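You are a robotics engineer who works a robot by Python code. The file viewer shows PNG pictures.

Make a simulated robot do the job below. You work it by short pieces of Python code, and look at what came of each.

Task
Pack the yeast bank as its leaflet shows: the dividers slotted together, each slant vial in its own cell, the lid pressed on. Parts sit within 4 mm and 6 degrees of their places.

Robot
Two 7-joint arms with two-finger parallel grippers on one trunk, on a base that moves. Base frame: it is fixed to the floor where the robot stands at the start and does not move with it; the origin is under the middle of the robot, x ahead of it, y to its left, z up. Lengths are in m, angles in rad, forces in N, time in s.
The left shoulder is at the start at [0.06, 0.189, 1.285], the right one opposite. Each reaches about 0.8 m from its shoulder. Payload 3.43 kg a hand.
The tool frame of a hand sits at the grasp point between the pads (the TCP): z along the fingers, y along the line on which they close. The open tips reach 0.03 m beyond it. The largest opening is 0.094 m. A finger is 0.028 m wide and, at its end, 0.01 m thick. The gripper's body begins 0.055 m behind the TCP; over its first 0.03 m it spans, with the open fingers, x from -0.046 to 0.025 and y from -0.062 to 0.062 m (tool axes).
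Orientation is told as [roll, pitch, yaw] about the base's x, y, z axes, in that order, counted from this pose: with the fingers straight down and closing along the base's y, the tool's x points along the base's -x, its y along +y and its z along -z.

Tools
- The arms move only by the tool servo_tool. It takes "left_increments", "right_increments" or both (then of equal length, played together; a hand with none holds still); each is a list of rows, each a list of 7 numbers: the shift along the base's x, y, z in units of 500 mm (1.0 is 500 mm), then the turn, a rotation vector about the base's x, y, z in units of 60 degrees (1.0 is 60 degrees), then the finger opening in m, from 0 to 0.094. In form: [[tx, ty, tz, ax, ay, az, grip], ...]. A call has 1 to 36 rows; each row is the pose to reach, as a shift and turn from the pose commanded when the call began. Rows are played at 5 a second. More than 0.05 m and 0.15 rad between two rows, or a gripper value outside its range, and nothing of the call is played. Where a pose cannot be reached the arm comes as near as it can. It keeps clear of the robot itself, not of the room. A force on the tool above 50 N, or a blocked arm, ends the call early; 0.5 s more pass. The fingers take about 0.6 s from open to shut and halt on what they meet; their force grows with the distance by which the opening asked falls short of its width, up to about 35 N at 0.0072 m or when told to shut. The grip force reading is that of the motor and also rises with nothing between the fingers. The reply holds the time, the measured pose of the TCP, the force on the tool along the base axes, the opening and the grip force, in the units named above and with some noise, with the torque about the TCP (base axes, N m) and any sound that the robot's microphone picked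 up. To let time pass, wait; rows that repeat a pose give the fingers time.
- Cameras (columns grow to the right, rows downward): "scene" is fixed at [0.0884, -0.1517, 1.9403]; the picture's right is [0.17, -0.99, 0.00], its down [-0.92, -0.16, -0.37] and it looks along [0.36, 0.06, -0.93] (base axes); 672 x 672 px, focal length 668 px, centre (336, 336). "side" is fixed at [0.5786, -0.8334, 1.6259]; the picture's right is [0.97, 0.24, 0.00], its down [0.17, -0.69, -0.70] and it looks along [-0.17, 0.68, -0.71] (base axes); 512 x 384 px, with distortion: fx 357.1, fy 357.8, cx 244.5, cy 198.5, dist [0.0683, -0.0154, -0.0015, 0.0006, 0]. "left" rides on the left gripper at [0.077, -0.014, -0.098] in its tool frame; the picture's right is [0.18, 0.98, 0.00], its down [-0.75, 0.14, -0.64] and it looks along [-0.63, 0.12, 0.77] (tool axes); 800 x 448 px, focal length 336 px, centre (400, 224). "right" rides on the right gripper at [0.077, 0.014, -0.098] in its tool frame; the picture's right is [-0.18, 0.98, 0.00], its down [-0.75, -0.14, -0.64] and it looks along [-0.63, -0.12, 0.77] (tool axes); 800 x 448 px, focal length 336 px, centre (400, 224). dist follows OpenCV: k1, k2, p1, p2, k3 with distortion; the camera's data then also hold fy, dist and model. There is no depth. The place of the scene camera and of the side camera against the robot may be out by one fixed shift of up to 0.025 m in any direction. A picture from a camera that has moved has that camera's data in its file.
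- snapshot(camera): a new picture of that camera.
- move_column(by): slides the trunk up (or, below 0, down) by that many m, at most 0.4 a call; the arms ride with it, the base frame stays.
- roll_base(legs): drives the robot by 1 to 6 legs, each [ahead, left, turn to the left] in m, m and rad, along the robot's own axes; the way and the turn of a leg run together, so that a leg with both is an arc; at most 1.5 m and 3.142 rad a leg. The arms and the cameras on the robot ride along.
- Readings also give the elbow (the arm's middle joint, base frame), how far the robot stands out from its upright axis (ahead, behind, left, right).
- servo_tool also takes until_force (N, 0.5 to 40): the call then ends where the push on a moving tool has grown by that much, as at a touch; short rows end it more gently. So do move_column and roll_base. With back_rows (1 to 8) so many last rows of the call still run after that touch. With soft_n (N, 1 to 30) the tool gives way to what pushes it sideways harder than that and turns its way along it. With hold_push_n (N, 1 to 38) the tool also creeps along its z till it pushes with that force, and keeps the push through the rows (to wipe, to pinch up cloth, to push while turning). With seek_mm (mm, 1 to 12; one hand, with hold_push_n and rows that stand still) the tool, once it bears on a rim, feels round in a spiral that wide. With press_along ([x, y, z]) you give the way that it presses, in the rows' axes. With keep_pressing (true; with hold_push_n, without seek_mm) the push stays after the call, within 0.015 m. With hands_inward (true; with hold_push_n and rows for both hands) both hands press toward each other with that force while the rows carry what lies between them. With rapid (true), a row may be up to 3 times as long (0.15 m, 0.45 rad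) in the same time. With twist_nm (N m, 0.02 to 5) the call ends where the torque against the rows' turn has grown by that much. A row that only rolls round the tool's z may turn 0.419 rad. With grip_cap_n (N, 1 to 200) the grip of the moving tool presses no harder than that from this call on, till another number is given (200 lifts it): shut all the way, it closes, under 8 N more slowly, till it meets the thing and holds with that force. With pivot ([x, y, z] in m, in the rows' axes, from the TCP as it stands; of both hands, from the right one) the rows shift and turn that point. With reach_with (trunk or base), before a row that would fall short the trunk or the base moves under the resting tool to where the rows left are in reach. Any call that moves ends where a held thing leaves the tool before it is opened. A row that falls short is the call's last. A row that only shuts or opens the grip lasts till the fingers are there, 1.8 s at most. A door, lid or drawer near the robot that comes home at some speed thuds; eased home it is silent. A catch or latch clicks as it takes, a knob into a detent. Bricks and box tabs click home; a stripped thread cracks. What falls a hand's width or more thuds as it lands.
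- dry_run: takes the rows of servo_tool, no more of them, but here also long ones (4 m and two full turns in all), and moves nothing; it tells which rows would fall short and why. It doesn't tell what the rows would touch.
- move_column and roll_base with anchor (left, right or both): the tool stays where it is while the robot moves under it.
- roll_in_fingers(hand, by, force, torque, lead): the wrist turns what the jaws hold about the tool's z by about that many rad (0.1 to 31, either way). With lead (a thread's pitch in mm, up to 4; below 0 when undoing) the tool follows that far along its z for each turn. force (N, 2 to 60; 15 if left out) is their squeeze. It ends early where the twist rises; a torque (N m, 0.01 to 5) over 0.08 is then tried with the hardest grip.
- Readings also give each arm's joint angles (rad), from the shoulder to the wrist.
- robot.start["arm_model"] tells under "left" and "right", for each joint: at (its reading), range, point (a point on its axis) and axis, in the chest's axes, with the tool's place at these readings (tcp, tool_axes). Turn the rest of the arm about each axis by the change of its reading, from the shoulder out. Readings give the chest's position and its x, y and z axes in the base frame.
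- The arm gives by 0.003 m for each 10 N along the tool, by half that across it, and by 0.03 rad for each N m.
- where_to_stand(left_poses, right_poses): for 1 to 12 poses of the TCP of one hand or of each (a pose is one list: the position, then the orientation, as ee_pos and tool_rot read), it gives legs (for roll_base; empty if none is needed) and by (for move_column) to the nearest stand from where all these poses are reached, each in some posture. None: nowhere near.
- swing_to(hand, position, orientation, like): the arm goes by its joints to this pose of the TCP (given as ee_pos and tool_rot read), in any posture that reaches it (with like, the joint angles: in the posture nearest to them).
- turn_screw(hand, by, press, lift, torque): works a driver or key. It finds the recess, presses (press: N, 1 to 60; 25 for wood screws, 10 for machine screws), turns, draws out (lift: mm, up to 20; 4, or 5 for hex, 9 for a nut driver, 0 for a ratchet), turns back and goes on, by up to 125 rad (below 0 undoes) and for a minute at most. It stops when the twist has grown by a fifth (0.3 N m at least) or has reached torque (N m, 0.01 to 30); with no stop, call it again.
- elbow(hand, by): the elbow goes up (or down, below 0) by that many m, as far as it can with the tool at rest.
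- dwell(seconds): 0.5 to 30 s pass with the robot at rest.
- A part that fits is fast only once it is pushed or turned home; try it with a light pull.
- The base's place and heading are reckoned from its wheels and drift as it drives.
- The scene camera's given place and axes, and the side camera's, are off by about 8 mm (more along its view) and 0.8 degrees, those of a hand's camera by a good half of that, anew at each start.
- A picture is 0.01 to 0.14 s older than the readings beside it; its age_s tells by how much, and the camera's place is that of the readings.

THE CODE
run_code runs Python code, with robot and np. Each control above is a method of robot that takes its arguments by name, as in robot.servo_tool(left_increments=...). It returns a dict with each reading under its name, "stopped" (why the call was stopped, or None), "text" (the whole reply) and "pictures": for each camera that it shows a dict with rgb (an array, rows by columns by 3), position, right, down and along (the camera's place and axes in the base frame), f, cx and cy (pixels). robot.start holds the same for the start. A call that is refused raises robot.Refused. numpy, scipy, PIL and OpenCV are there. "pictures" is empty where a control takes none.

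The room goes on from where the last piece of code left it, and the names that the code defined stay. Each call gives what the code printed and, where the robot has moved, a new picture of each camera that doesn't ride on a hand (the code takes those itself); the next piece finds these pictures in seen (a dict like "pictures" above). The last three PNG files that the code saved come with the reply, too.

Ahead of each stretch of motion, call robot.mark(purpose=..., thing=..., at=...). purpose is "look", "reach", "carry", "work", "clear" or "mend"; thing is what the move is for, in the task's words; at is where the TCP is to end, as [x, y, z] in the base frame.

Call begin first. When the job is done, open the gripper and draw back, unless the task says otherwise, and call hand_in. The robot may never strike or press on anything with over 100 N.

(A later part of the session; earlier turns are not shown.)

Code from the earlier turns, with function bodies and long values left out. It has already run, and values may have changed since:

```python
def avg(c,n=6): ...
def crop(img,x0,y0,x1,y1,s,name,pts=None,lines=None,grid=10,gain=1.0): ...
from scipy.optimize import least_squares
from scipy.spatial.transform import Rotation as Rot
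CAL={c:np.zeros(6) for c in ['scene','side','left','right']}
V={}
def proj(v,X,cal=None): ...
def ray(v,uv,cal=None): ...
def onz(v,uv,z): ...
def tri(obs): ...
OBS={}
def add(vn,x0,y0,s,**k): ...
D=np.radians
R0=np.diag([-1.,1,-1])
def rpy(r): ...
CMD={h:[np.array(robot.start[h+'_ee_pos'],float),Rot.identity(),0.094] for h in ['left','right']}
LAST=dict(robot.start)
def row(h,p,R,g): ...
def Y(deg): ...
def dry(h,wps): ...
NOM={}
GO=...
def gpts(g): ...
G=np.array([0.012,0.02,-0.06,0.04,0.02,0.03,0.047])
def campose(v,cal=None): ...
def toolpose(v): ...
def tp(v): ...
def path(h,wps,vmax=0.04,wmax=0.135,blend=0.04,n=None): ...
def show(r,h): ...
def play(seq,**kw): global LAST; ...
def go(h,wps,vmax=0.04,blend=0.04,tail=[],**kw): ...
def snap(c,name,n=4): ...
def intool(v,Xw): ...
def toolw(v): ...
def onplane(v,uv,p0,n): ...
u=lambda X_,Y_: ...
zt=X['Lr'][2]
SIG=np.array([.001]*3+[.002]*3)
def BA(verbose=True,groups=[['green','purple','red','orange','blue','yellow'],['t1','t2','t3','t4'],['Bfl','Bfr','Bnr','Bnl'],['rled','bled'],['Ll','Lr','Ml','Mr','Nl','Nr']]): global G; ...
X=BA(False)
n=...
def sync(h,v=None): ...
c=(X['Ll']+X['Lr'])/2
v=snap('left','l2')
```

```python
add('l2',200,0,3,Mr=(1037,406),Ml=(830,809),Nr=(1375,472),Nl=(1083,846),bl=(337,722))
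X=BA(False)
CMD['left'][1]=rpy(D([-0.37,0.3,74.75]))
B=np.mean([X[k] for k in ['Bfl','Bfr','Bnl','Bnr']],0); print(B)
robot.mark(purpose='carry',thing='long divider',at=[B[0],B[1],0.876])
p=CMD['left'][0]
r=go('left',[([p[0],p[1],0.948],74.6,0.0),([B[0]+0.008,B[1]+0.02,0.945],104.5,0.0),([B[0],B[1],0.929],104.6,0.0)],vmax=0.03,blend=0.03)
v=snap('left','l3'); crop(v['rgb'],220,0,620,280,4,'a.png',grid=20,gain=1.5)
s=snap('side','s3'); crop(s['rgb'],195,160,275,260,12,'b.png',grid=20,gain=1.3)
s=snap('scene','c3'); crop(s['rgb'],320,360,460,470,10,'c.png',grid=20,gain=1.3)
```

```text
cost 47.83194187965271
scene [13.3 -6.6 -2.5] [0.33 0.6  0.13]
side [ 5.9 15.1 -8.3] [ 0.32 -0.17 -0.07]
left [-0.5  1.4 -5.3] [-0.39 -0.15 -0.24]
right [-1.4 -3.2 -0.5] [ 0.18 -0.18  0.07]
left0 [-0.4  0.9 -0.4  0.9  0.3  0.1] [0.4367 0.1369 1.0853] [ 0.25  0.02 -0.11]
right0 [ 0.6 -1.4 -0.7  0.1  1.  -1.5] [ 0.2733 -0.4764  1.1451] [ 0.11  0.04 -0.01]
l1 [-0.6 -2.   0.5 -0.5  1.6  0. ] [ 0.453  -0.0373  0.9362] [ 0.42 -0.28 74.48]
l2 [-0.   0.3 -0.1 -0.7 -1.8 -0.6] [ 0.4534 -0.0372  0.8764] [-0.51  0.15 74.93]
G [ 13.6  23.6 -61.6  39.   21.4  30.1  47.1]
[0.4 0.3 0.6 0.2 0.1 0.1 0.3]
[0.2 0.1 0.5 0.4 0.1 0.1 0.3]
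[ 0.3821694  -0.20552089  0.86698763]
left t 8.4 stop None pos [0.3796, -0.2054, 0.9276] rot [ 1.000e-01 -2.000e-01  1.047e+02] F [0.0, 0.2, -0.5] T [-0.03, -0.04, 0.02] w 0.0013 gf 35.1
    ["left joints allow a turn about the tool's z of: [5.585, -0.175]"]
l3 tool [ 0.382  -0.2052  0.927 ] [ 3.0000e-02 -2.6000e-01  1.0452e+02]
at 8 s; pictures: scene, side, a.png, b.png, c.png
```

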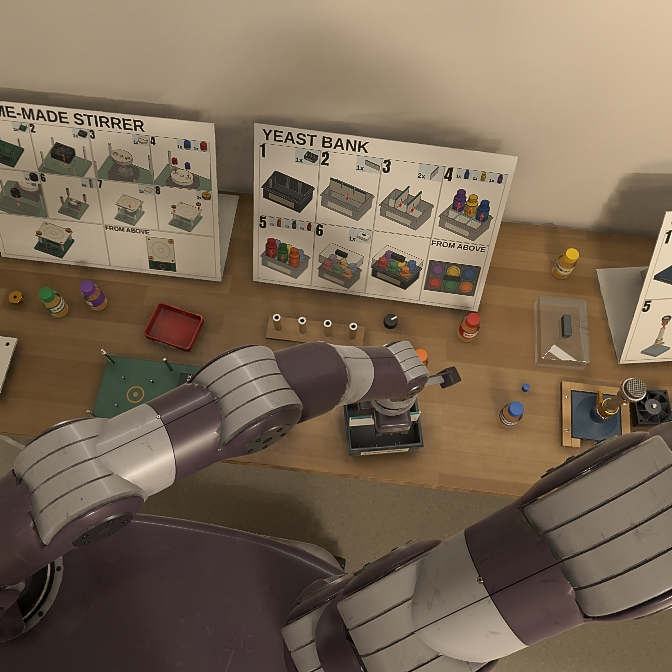

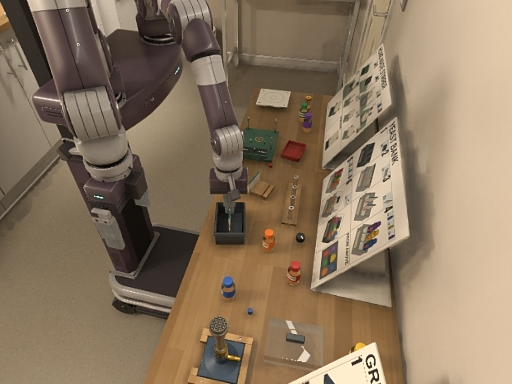

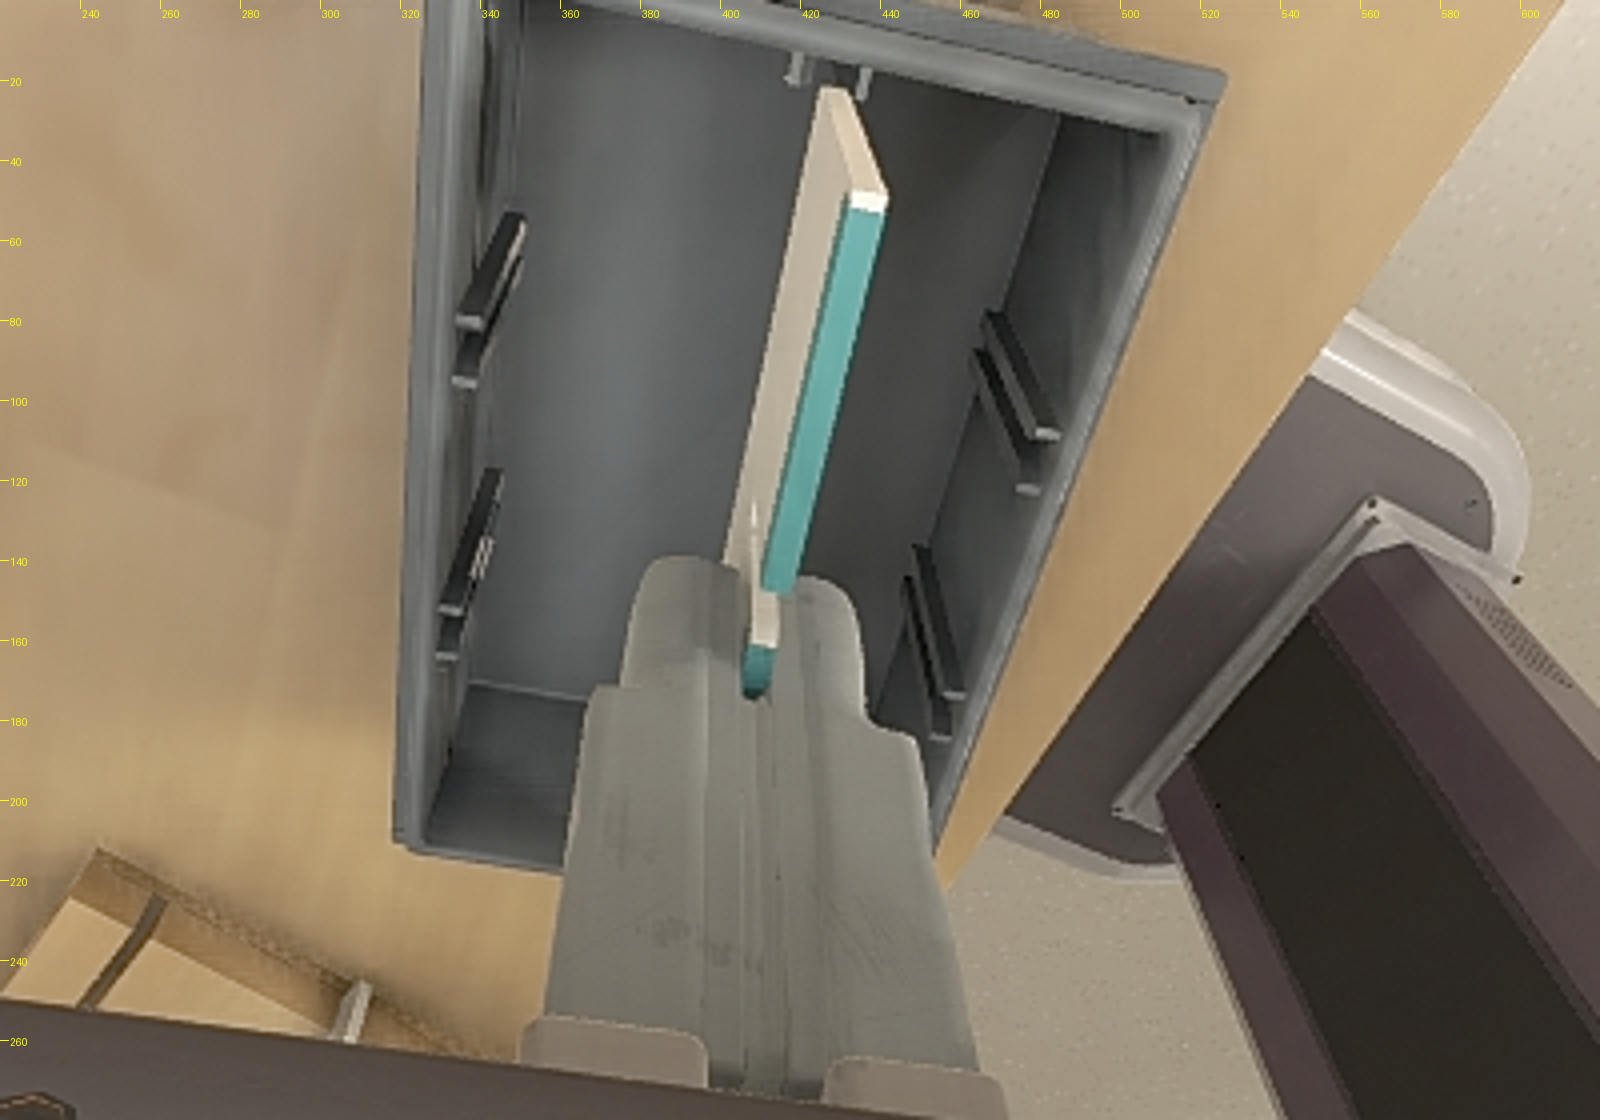

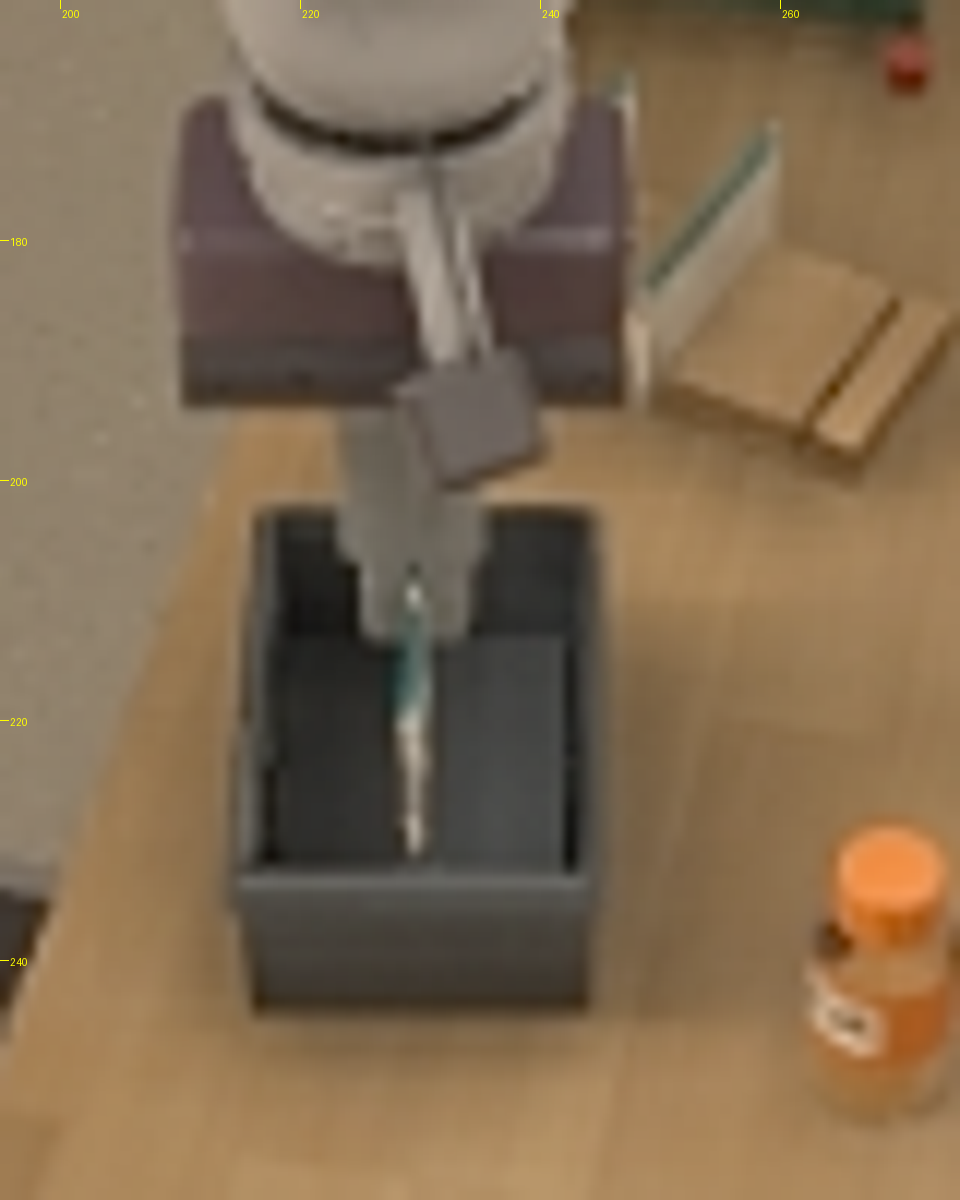

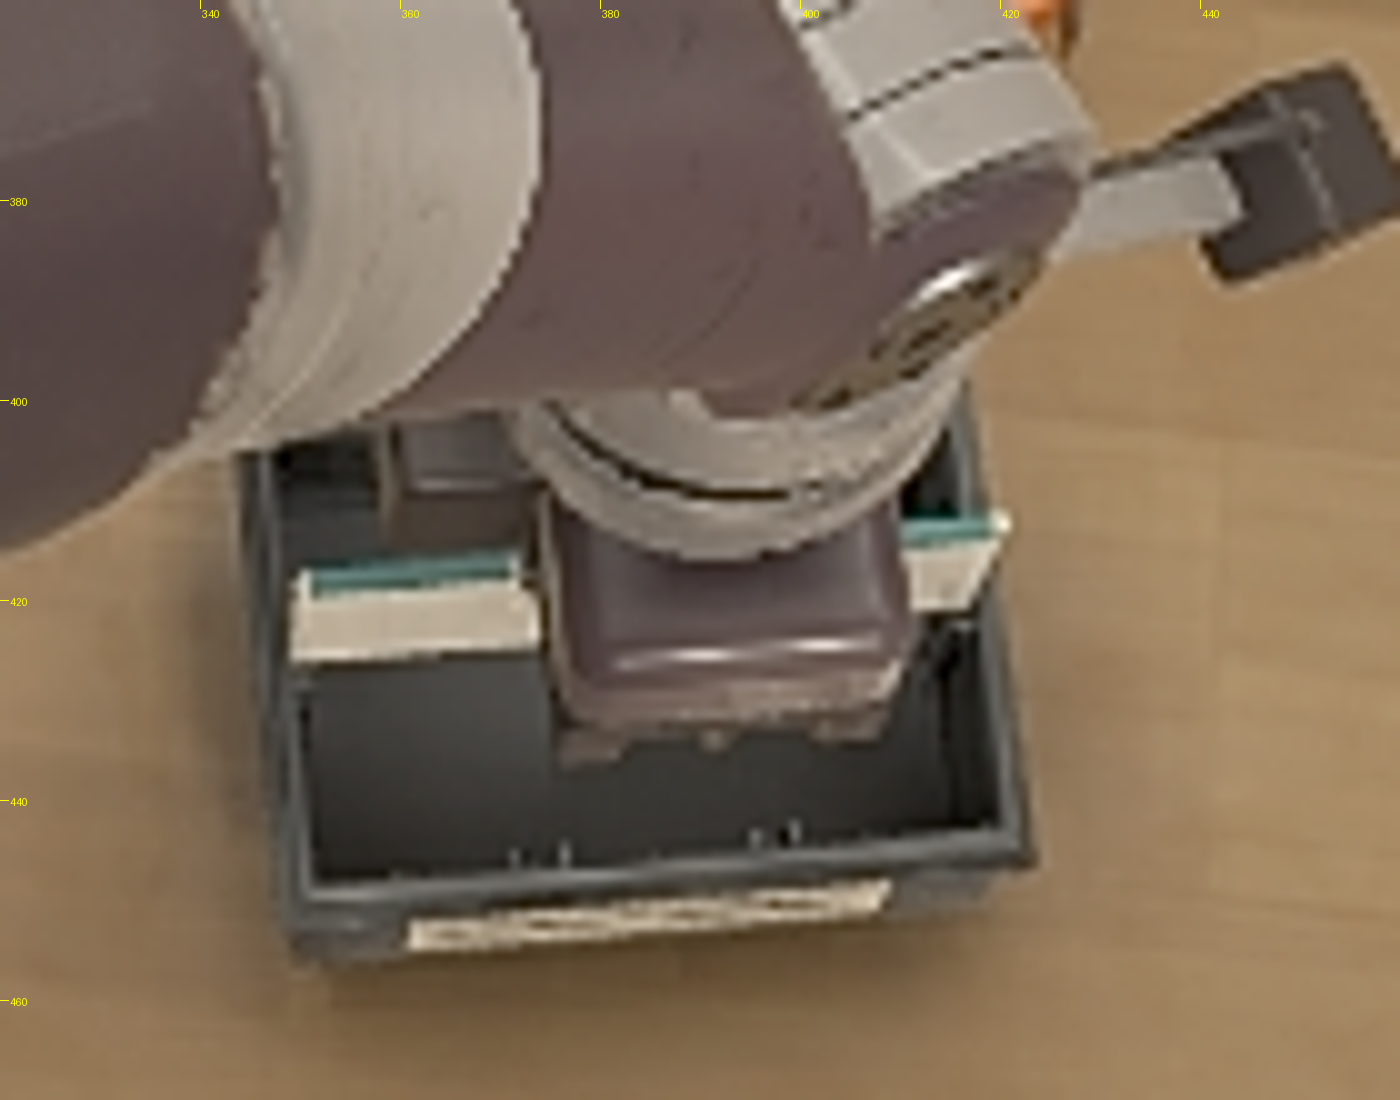

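```python
def U(x0,y0,s): return lambda a,b:np.array([x0+a/s,y0+b/s])
u=U(220,0,4)
ribs=[(468,323),(463,382),(450,610),(446,656),(1047,433),(1028,488),(953,695),(940,737),(796,68),(866,83)]
def ribmodel(hp,r,w): return np.array([[hp+r,-w,0],[hp-r,-w,0],[-hp+r,-w,0],[-hp-r,-w,0],[hp+r,w,0],[hp-r,w,0],[-hp+r,w,0],[-hp-r,w,0],[hp+w,-r,0],[hp+w,r,0]])
def f(x):
    M=Rot.from_rotvec(x[3:6]).apply(ribmodel(0.0193,x[6],x[7]))+x[:3]
    return (proj(NOM['left'],M)-np.array([u(*q) for q in ribs])).ravel()
s=least_squares(f,[0,0,0.065,0,0,0,0.003,0.035]); print(np.round(s.x[:3]*1000,2),np.round(np.degrees(s.x[3:6]),2),s.x[6:]*1000,np.round(s.fun,1))
for q in ribs: print(np.round(onz(NOM['left'],u(*q),s.x[2])*1000,1))
for q in [(868,192),(778,590),(760,646),(754,697)]: print('div',np.round(onz(NOM['left'],u(*q),0.0094)*1000,1))
print('divb',np.round(onz(NOM['left'],u(833,88),0.0534)*1000,1))
for n in ['Bfl','Bfr','Bnl','Bnr']: print(n,np.round(intool(v,X[n])*1000,1),(proj(v,X[n])-[220,0])*4)
for q in [(1160,137),(1205,112),(425,843),(830,60)]: print('rim',np.round(onz(NOM['left'],u(*q),0.0602)*1000,1))
```

```text
[ 1.11 -0.15 60.47] [0.53 0.76 0.13] [ 3.63237338 35.64811211] [-0.  -0.5  0.2  0.  -0.3  0.1 -0.1  0.1  0.3  0.   0.1  0.   0.3 -0.1
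 -0.2 -0.2  0.2  0.2 -0.5  0.2]
[ 23.7 -35.8  60.5]
[ 16.7 -35.9  60.5]
[-14.4 -35.7  60.5]
[-21.7 -35.8  60.5]
[23.9 35.4 60.5]
[16.7 35.4 60.5]
[-14.4  35.1  60.5]
[-21.6  35.4  60.5]
[56.  -3.7 60.5]
[56.1  3.9 60.5]
div [56.3 -0.1  9.4]
div [22.5  0.2  9.4]
div [16.5 -0.2  9.4]
div [10.8  0.4  9.4]
divb [56.  -0.1 53.4]
Bfl [-57.6 -38.8  60.3] [[413.65777392 852.77128266]]
Bfr [ 58.2 -38.2  59.7] [[465.66861186 -30.14996134]]
Bnl [-56.8  38.4  60.2] [[894.67975194 920.12209587]]
Bnr [58.5 38.3 59.7] [[1184.41576261  128.24316442]]
rim [57.1 36.2 60.2]
rim [60.3 40.  60.2]
rim [-55.3 -37.1  60.2]
rim [57.4 -0.4 60.2]
at 8 s; pictures: none, as the robot has not moved
```

```python
def tvec(h,t): return CMD[h][1].as_matrix()@R0@np.array(t,float)
p=CMD['left'][0]+tvec('left',[0.0008,-0.0001,0])
r=go('left',[(p+[0,0,-0.003],104.5,0.0),(p+[0,0,-0.056],104.5,0.0)],vmax=0.005,blend=0.002,until_force=6)
v=snap('left','l4'); crop(v['rgb'],220,0,620,280,4,'a.png',grid=20,gain=1.5)
s=snap('side','s3'); crop(s['rgb'],195,160,275,260,12,'b.png',grid=20,gain=1.3)
```

```text
left t 11.7 stop stopped in row 14 (left hand): the force on the tool changed by as much as was asked; the commanded pose now lies on the row's line, as far along as the tool got pos [0.3817, -0.205, 0.8765] rot [ 1.000e-01 -1.000e-01  1.046e+02] F [-0.6, 0.2, 0.5] T [0.0, -0.02, -0.02] w 0.0013 gf 35.5
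    ["left joints allow a turn about the tool's z of: [5.585, -0.175]", "stopped in row 14 (left hand): the force on the tool changed by as much as was asked; the commanded pose now lies on the row's line, as far along as the tool got"]
l4 tool [ 0.3809 -0.2071  0.8773] [ 6.0000e-02 -1.6000e-01  1.0447e+02]
at 12 s; pictures: scene, side, a.png, b.png
```

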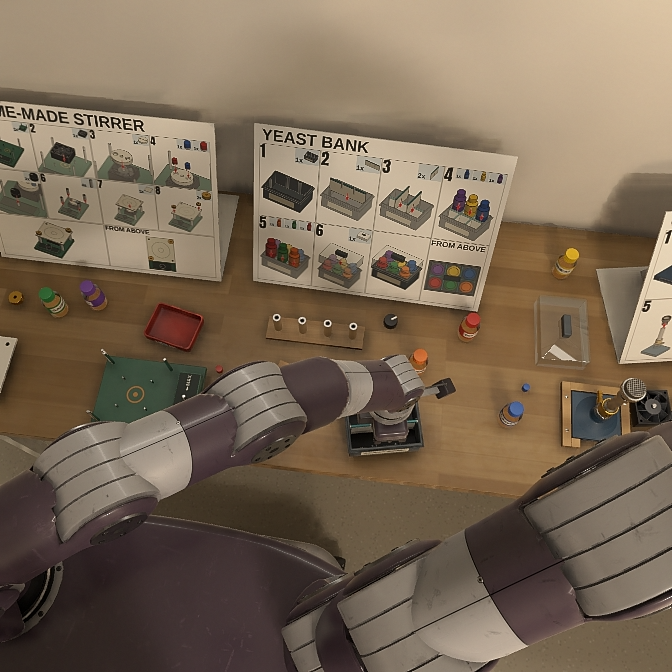

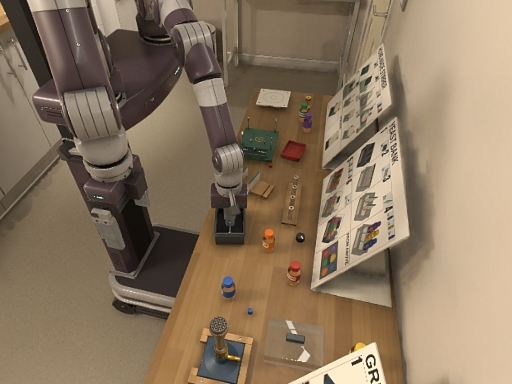

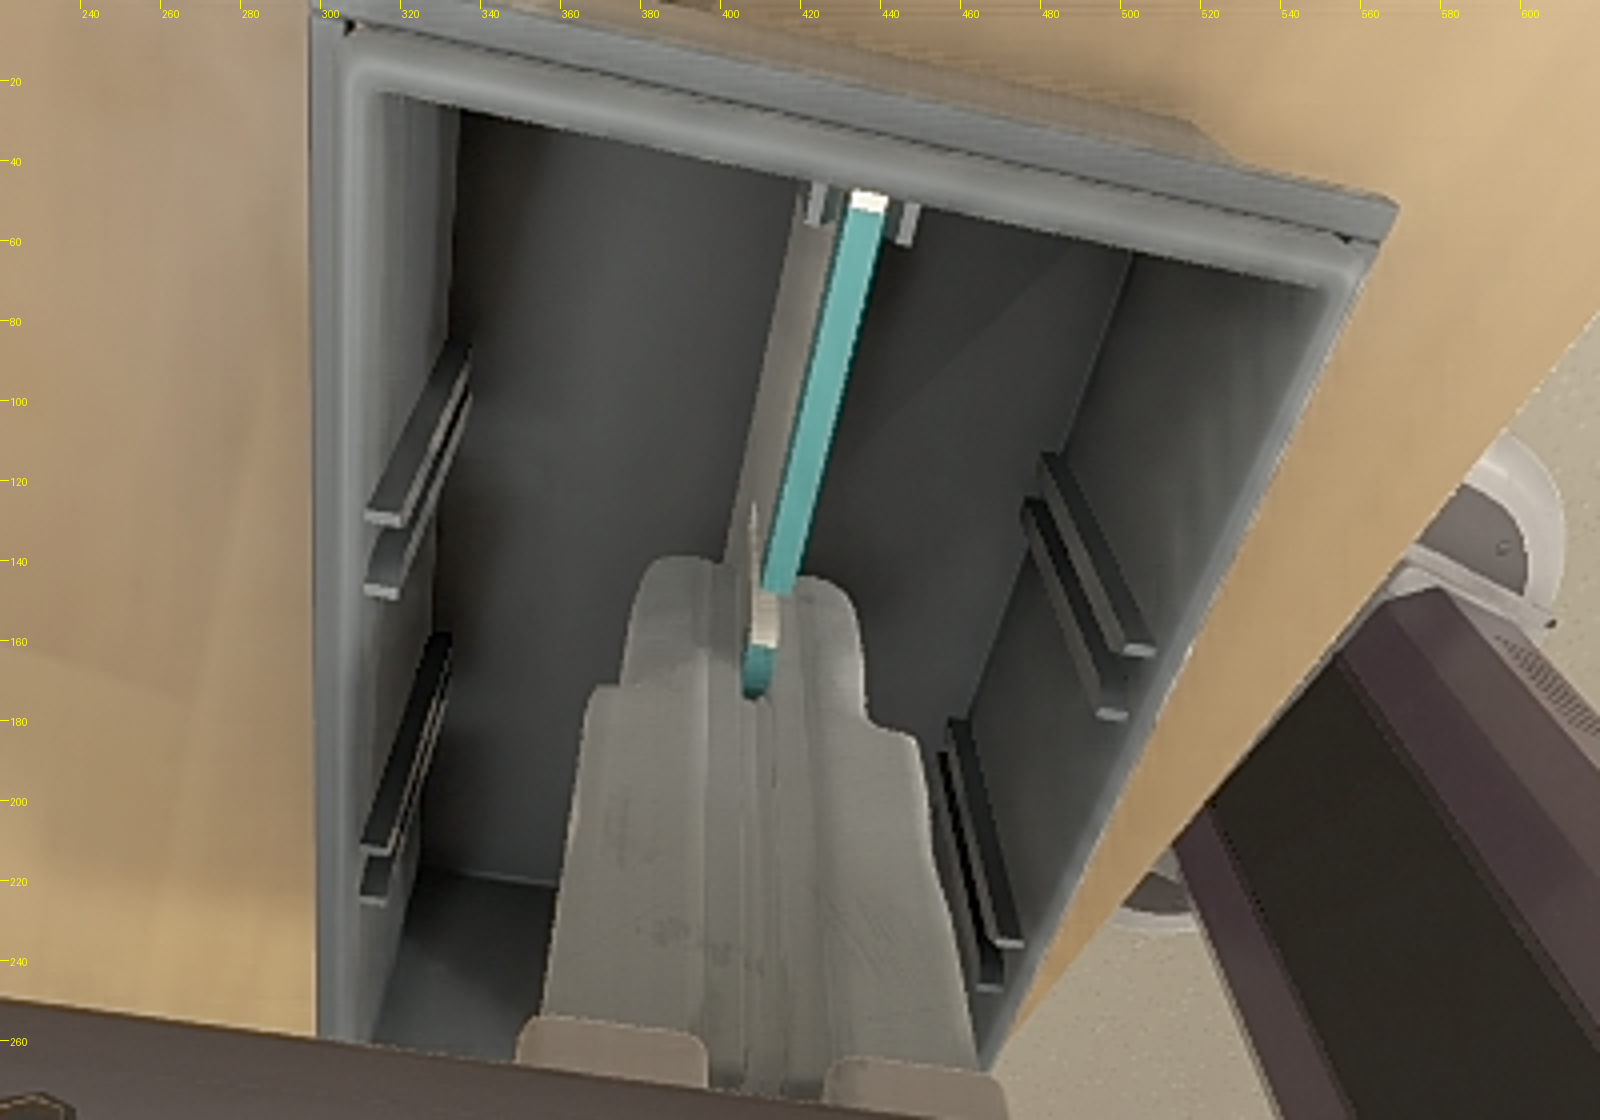

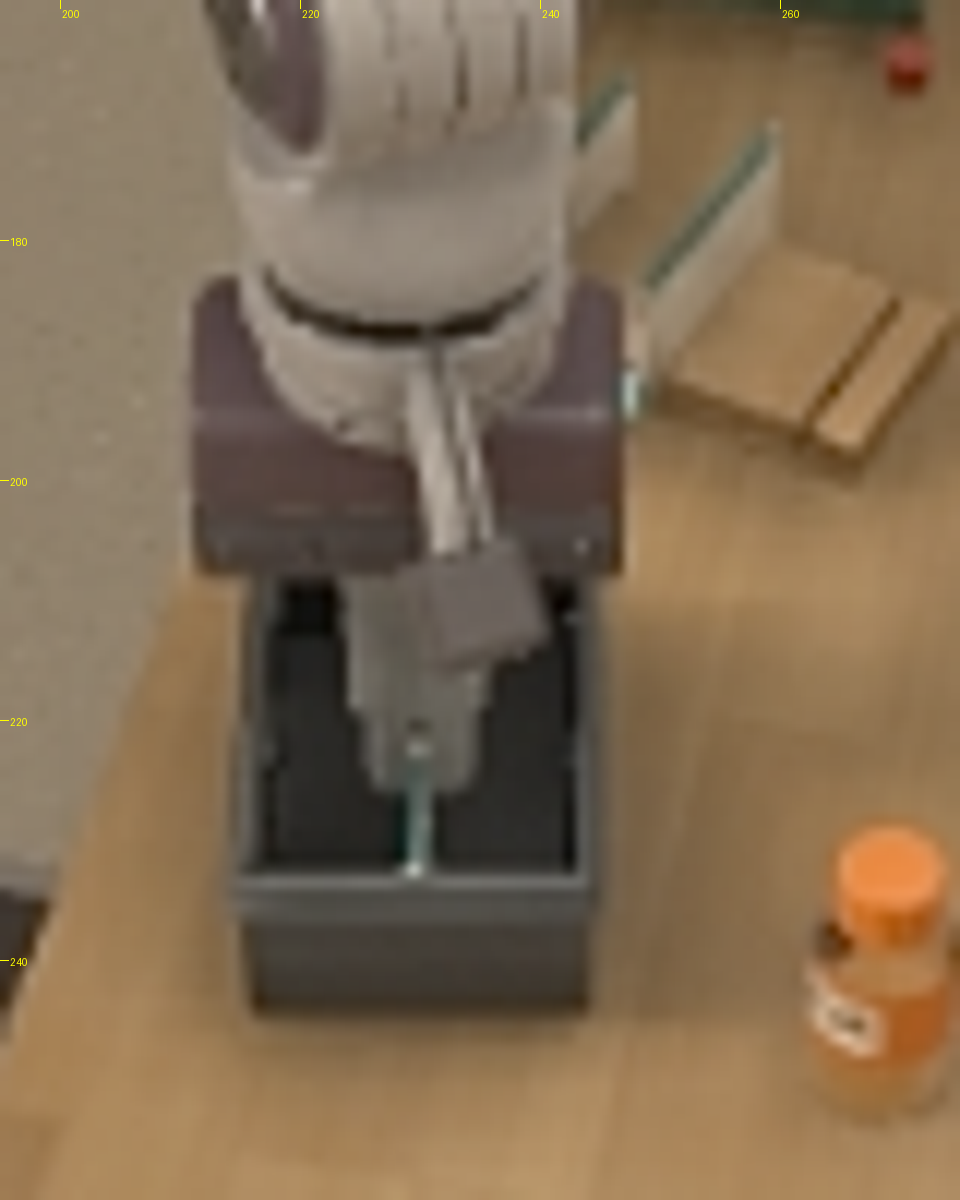

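```python
CMD['left'][0]=np.array([p[0],p[1],0.8767]); PB=p.copy()
ribs=[(384,518),(381,591),(375,850),(372,901),(1138,650),(1111,715),(1009,944),(989,987),(816,203),(908,224)]
s=least_squares(f,[0,0,0.01,0,0,0,0.003,0.035]); print(np.round(s.x[:3]*1000,2),np.round(np.degrees(s.x[3:6]),2),s.x[6:]*1000,np.round(s.fun,1))
for q in ribs: print(np.round(onz(NOM['left'],u(*q),0.0094)*1000,1))
for q,x_ in [((460,343),0.0237),((1050,454),0.0237),((441,633),-0.015),((958,718),-0.015),((480,877),-0.057)]: print('floor',np.round(onplane(NOM['left'],u(*q),np.array([x_,0,0]),np.array([1,0,0]))*1000,1))
for q in [(380,92),(1322,290),(345,35),(1365,250)]: print('rim',np.round(onz(NOM['left'],u(*q),0.0094)*1000,1))
print(PB)
```

```text
[-0.72 -0.04 10.49] [ 0.11 -0.19  0.02] [ 3.66436105 35.8413439 ] [-0.1 -0.1  0.1 -0.1 -0.3  0.   0.  -0.   0.3 -0.  -0.1 -0.3  0.1 -0.3
  0.   0.3  0.   0.4 -0.1 -0. ]
[ 22.8 -35.6   9.4]
[ 15.5 -35.7   9.4]
[-15.5 -35.6   9.4]
[-22.8 -35.7   9.4]
[22.8 35.2  9.4]
[15.5 35.3  9.4]
[-15.6  35.3   9.4]
[-22.5  35.2   9.4]
[54.8 -3.9  9.4]
[54.7  3.5  9.4]
floor [ 23.7 -35.7  53.4]
floor [23.7 34.7 54.2]
floor [-15.  -36.   55.1]
floor [-15.   35.4  55.4]
floor [-57.  -28.   56.1]
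rim [ 56.  -36.8   9.4]
rim [56.2 37.   9.4]
rim [ 59.2 -39.4   9.4]
rim [59.6 38.9  9.4]
[ 0.38246783 -0.20626985  0.929     ]
at 12 s; pictures: none, as the robot has not moved
```

```python
def dv(a): return np.array([np.cos(D(a)),np.sin(D(a)),0])
def hold(h,gs): return [(CMD[h][0].copy(),CMD[h][1],g) for g in gs]
gM=(X['Ml']+X['Mr'])/2+0.0179*dv(74.6); gM[2]=0.8775; print(gM)
p=CMD['left'][0].copy()
robot.mark(purpose='clear',thing='long divider',at=[p[0],p[1],0.91])
s=hold('left',[0.018,0.018]); CMD['left'][2]=0.018
s+=[(p+[0,0,dz],Y(104.5),0.018) for dz in (0.008,0.02,0.034)]
play({'left':s})
robot.mark(purpose='reach',thing='short divider',at=list(gM))
go('left',[([p[0],p[1],0.935],104.5,0.02),([gM[0],gM[1],0.935],74.6,0.02),(gM,74.6,0.02)],vmax=0.03,blend=0.025,tail=[0.02])
v=snap('left','l5'); crop(v['rgb'],220,0,620,280,4,'a.png',grid=20,gain=1.2,pts=proj(NOM['left'],np.array([[0.0542,0,0.0094],[0.0179,0,0.0094],[-0.0184,0,0.0094]])))
s=snap('scene','c3'); crop(s['rgb'],320,380,440,470,10,'c.png',grid=20,gain=1.3)
```

```text
[ 0.41472475 -0.00794411  0.8775    ]
left t 13.4 stop None pos [0.383, -0.206, 0.9111] rot [ 1.000e-01 -1.000e-01  1.046e+02] F [-0.1, 0.7, 0.2] T [-0.02, -0.03, -0.02] w 0.0183 gf 0.1
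    ["left joints allow a turn about the tool's z of: [5.585, -0.175]"]
left t 16.0 stop None pos [0.4155, -0.0076, 0.8774] rot [ 0.2 -0.1 74.4] F [0.4, -0.6, -0.7] T [0.01, 0.02, 0.0] w 0.0183 gf 0.1
    ["left joints allow a turn about the tool's z of: [4.712, -1.047]"]
l5 tool [ 0.4139 -0.0064  0.8785] [ 0.18 -0.24 74.65]
at 16 s; pictures: scene, side, a.png, c.png
```

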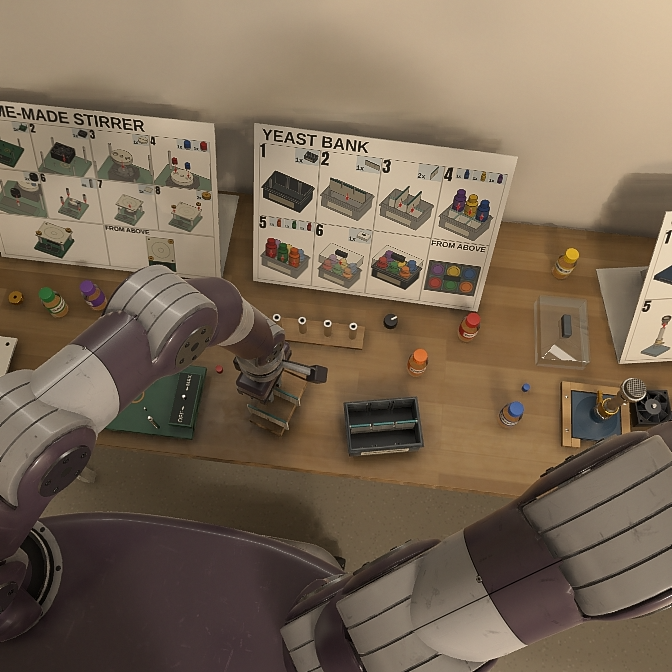

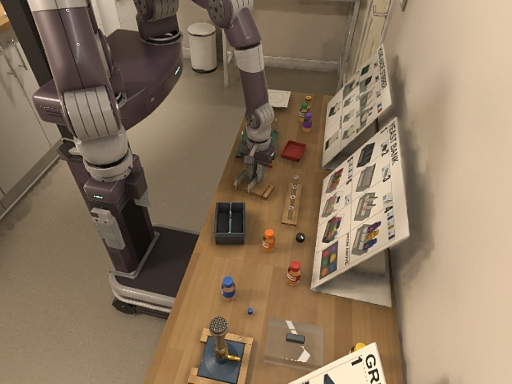

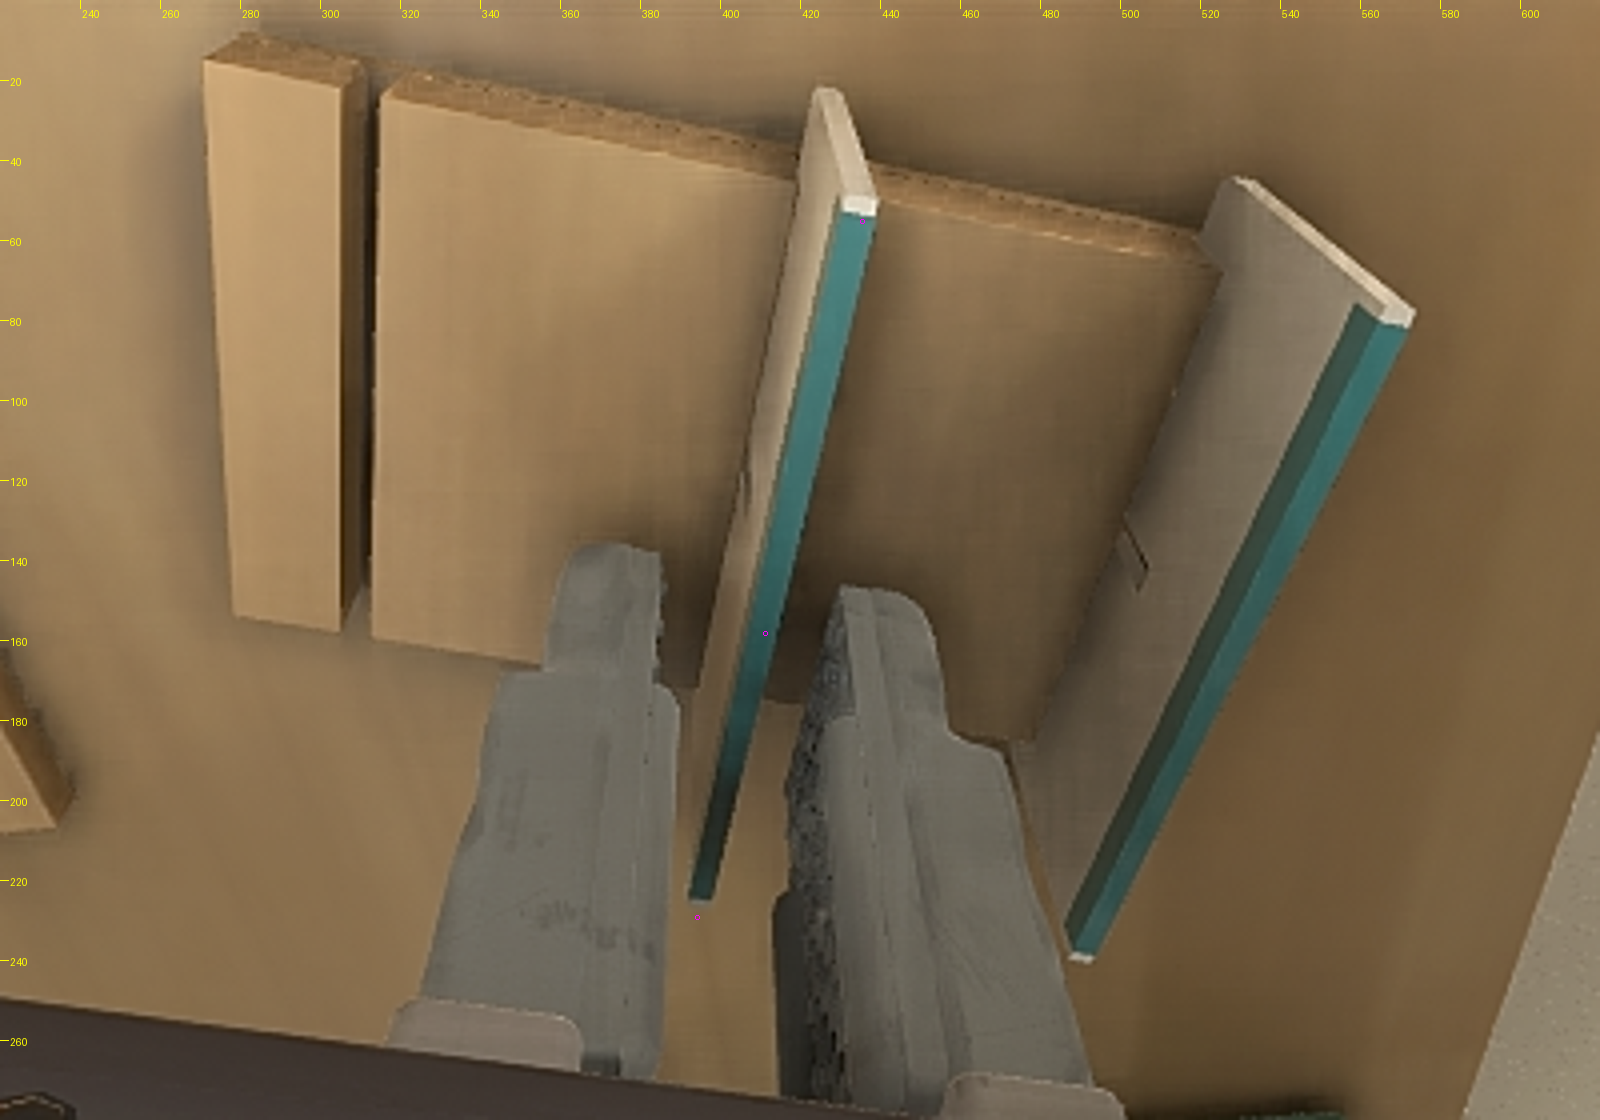

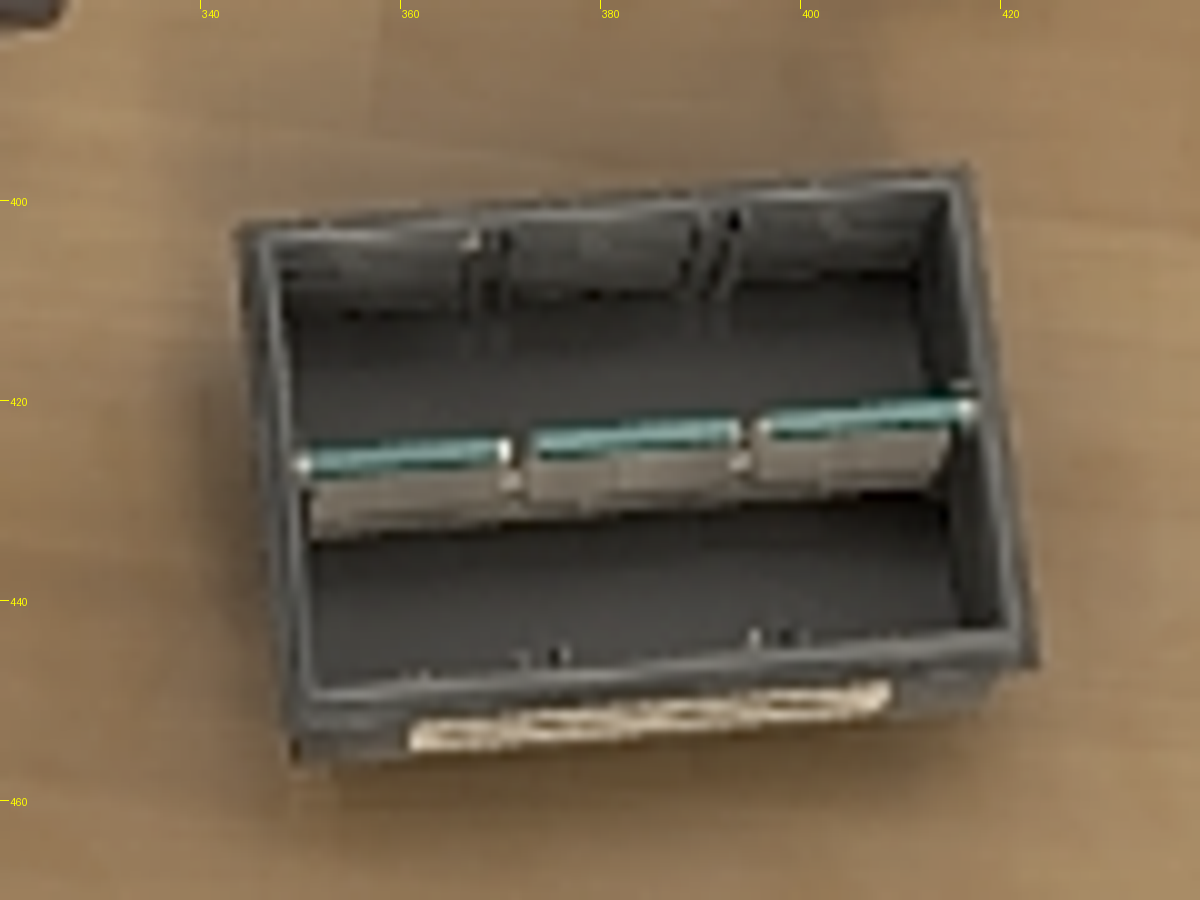

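```python
def fitends(a,b,L=0.0726):
    A,Bq=onz(NOM['left'],a,0.01),onz(NOM['left'],b,0.01); pc=campose(NOM['left'])[0]; k=L/np.linalg.norm(A-Bq)
    return pc+(A-pc)*k,pc+(Bq-pc)*k
a,b=fitends(u(860,205),u(700,903)); print(a*1000,b*1000,(a+b)/2*1000)
a2,b2=fitends(u(1398,316),u(1081,958)); print(a2*1000,b2*1000,(a2+b2)/2*1000)
gN=CMD['left'][0]+tvec('left',(a2+b2)/2-[0.018,0,0]); gN[2]=0.8775; print(gN)
cM=(a+b)/2
p=CMD['left'][0]+tvec('left',[cM[0]-0.018,cM[1],0])
play({'left':[(p,Y(74.6),0.012),(p,Y(74.6),0.0),(p,Y(74.6),0.0)]})
Bc=np.array([0.38235,-0.2058,0]); BY=104.5
t=Bc+0.018*dv(14.5)-0.0195*dv(104.5); t[2]=0.929
robot.mark(purpose='carry',thing='short divider',at=[t[0],t[1],0.877])
r=go('left',[([p[0],p[1],0.95],74.6,0.0),([t[0],t[1]+0.015,0.945],14.5,0.0),(t,14.5,0.0)],vmax=0.03,blend=0.025)
v=snap('left','l6'); crop(v['rgb'],220,0,620,280,4,'a.png',grid=20,gain=1.5)
s=snap('scene','c3'); crop(s['rgb'],320,380,440,470,10,'c.png',grid=20,gain=1.3)
```

```text
[54.94522601 -0.29224545 11.0744337 ] [-17.65364171   0.11322389  11.0744337 ] [18.64579215 -0.08951078 11.0744337 ]
[55.16174748 44.78808666 10.980033  ] [-17.43815539  44.90684495  10.980033  ] [18.86179605 44.84746581 10.980033  ]
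[0.37125865 0.00313456 0.8775    ]
left t 17.0 stop None pos [0.4136, -0.0091, 0.878] rot [ 0.3 -0.2 74.4] F [0.2, -0.1, -0.4] T [0.01, 0.0, -0.01] w 0.0014 gf 35.3
    ["left joints allow a turn about the tool's z of: [4.712, -1.047]"]
left t 20.0 stop None pos [0.4041, -0.2195, 0.9281] rot [-0.1  0.  14.7] F [-0.2, 1.0, -0.5] T [-0.01, 0.04, 0.0] w 0.0014 gf 34.9
    ["left joints allow a turn about the tool's z of: [4.014, -1.745]"]
l6 tool [ 0.4043 -0.2197  0.9304] [-0.04 -0.26 14.51]
at 20 s; pictures: scene, side, a.png, c.png
```

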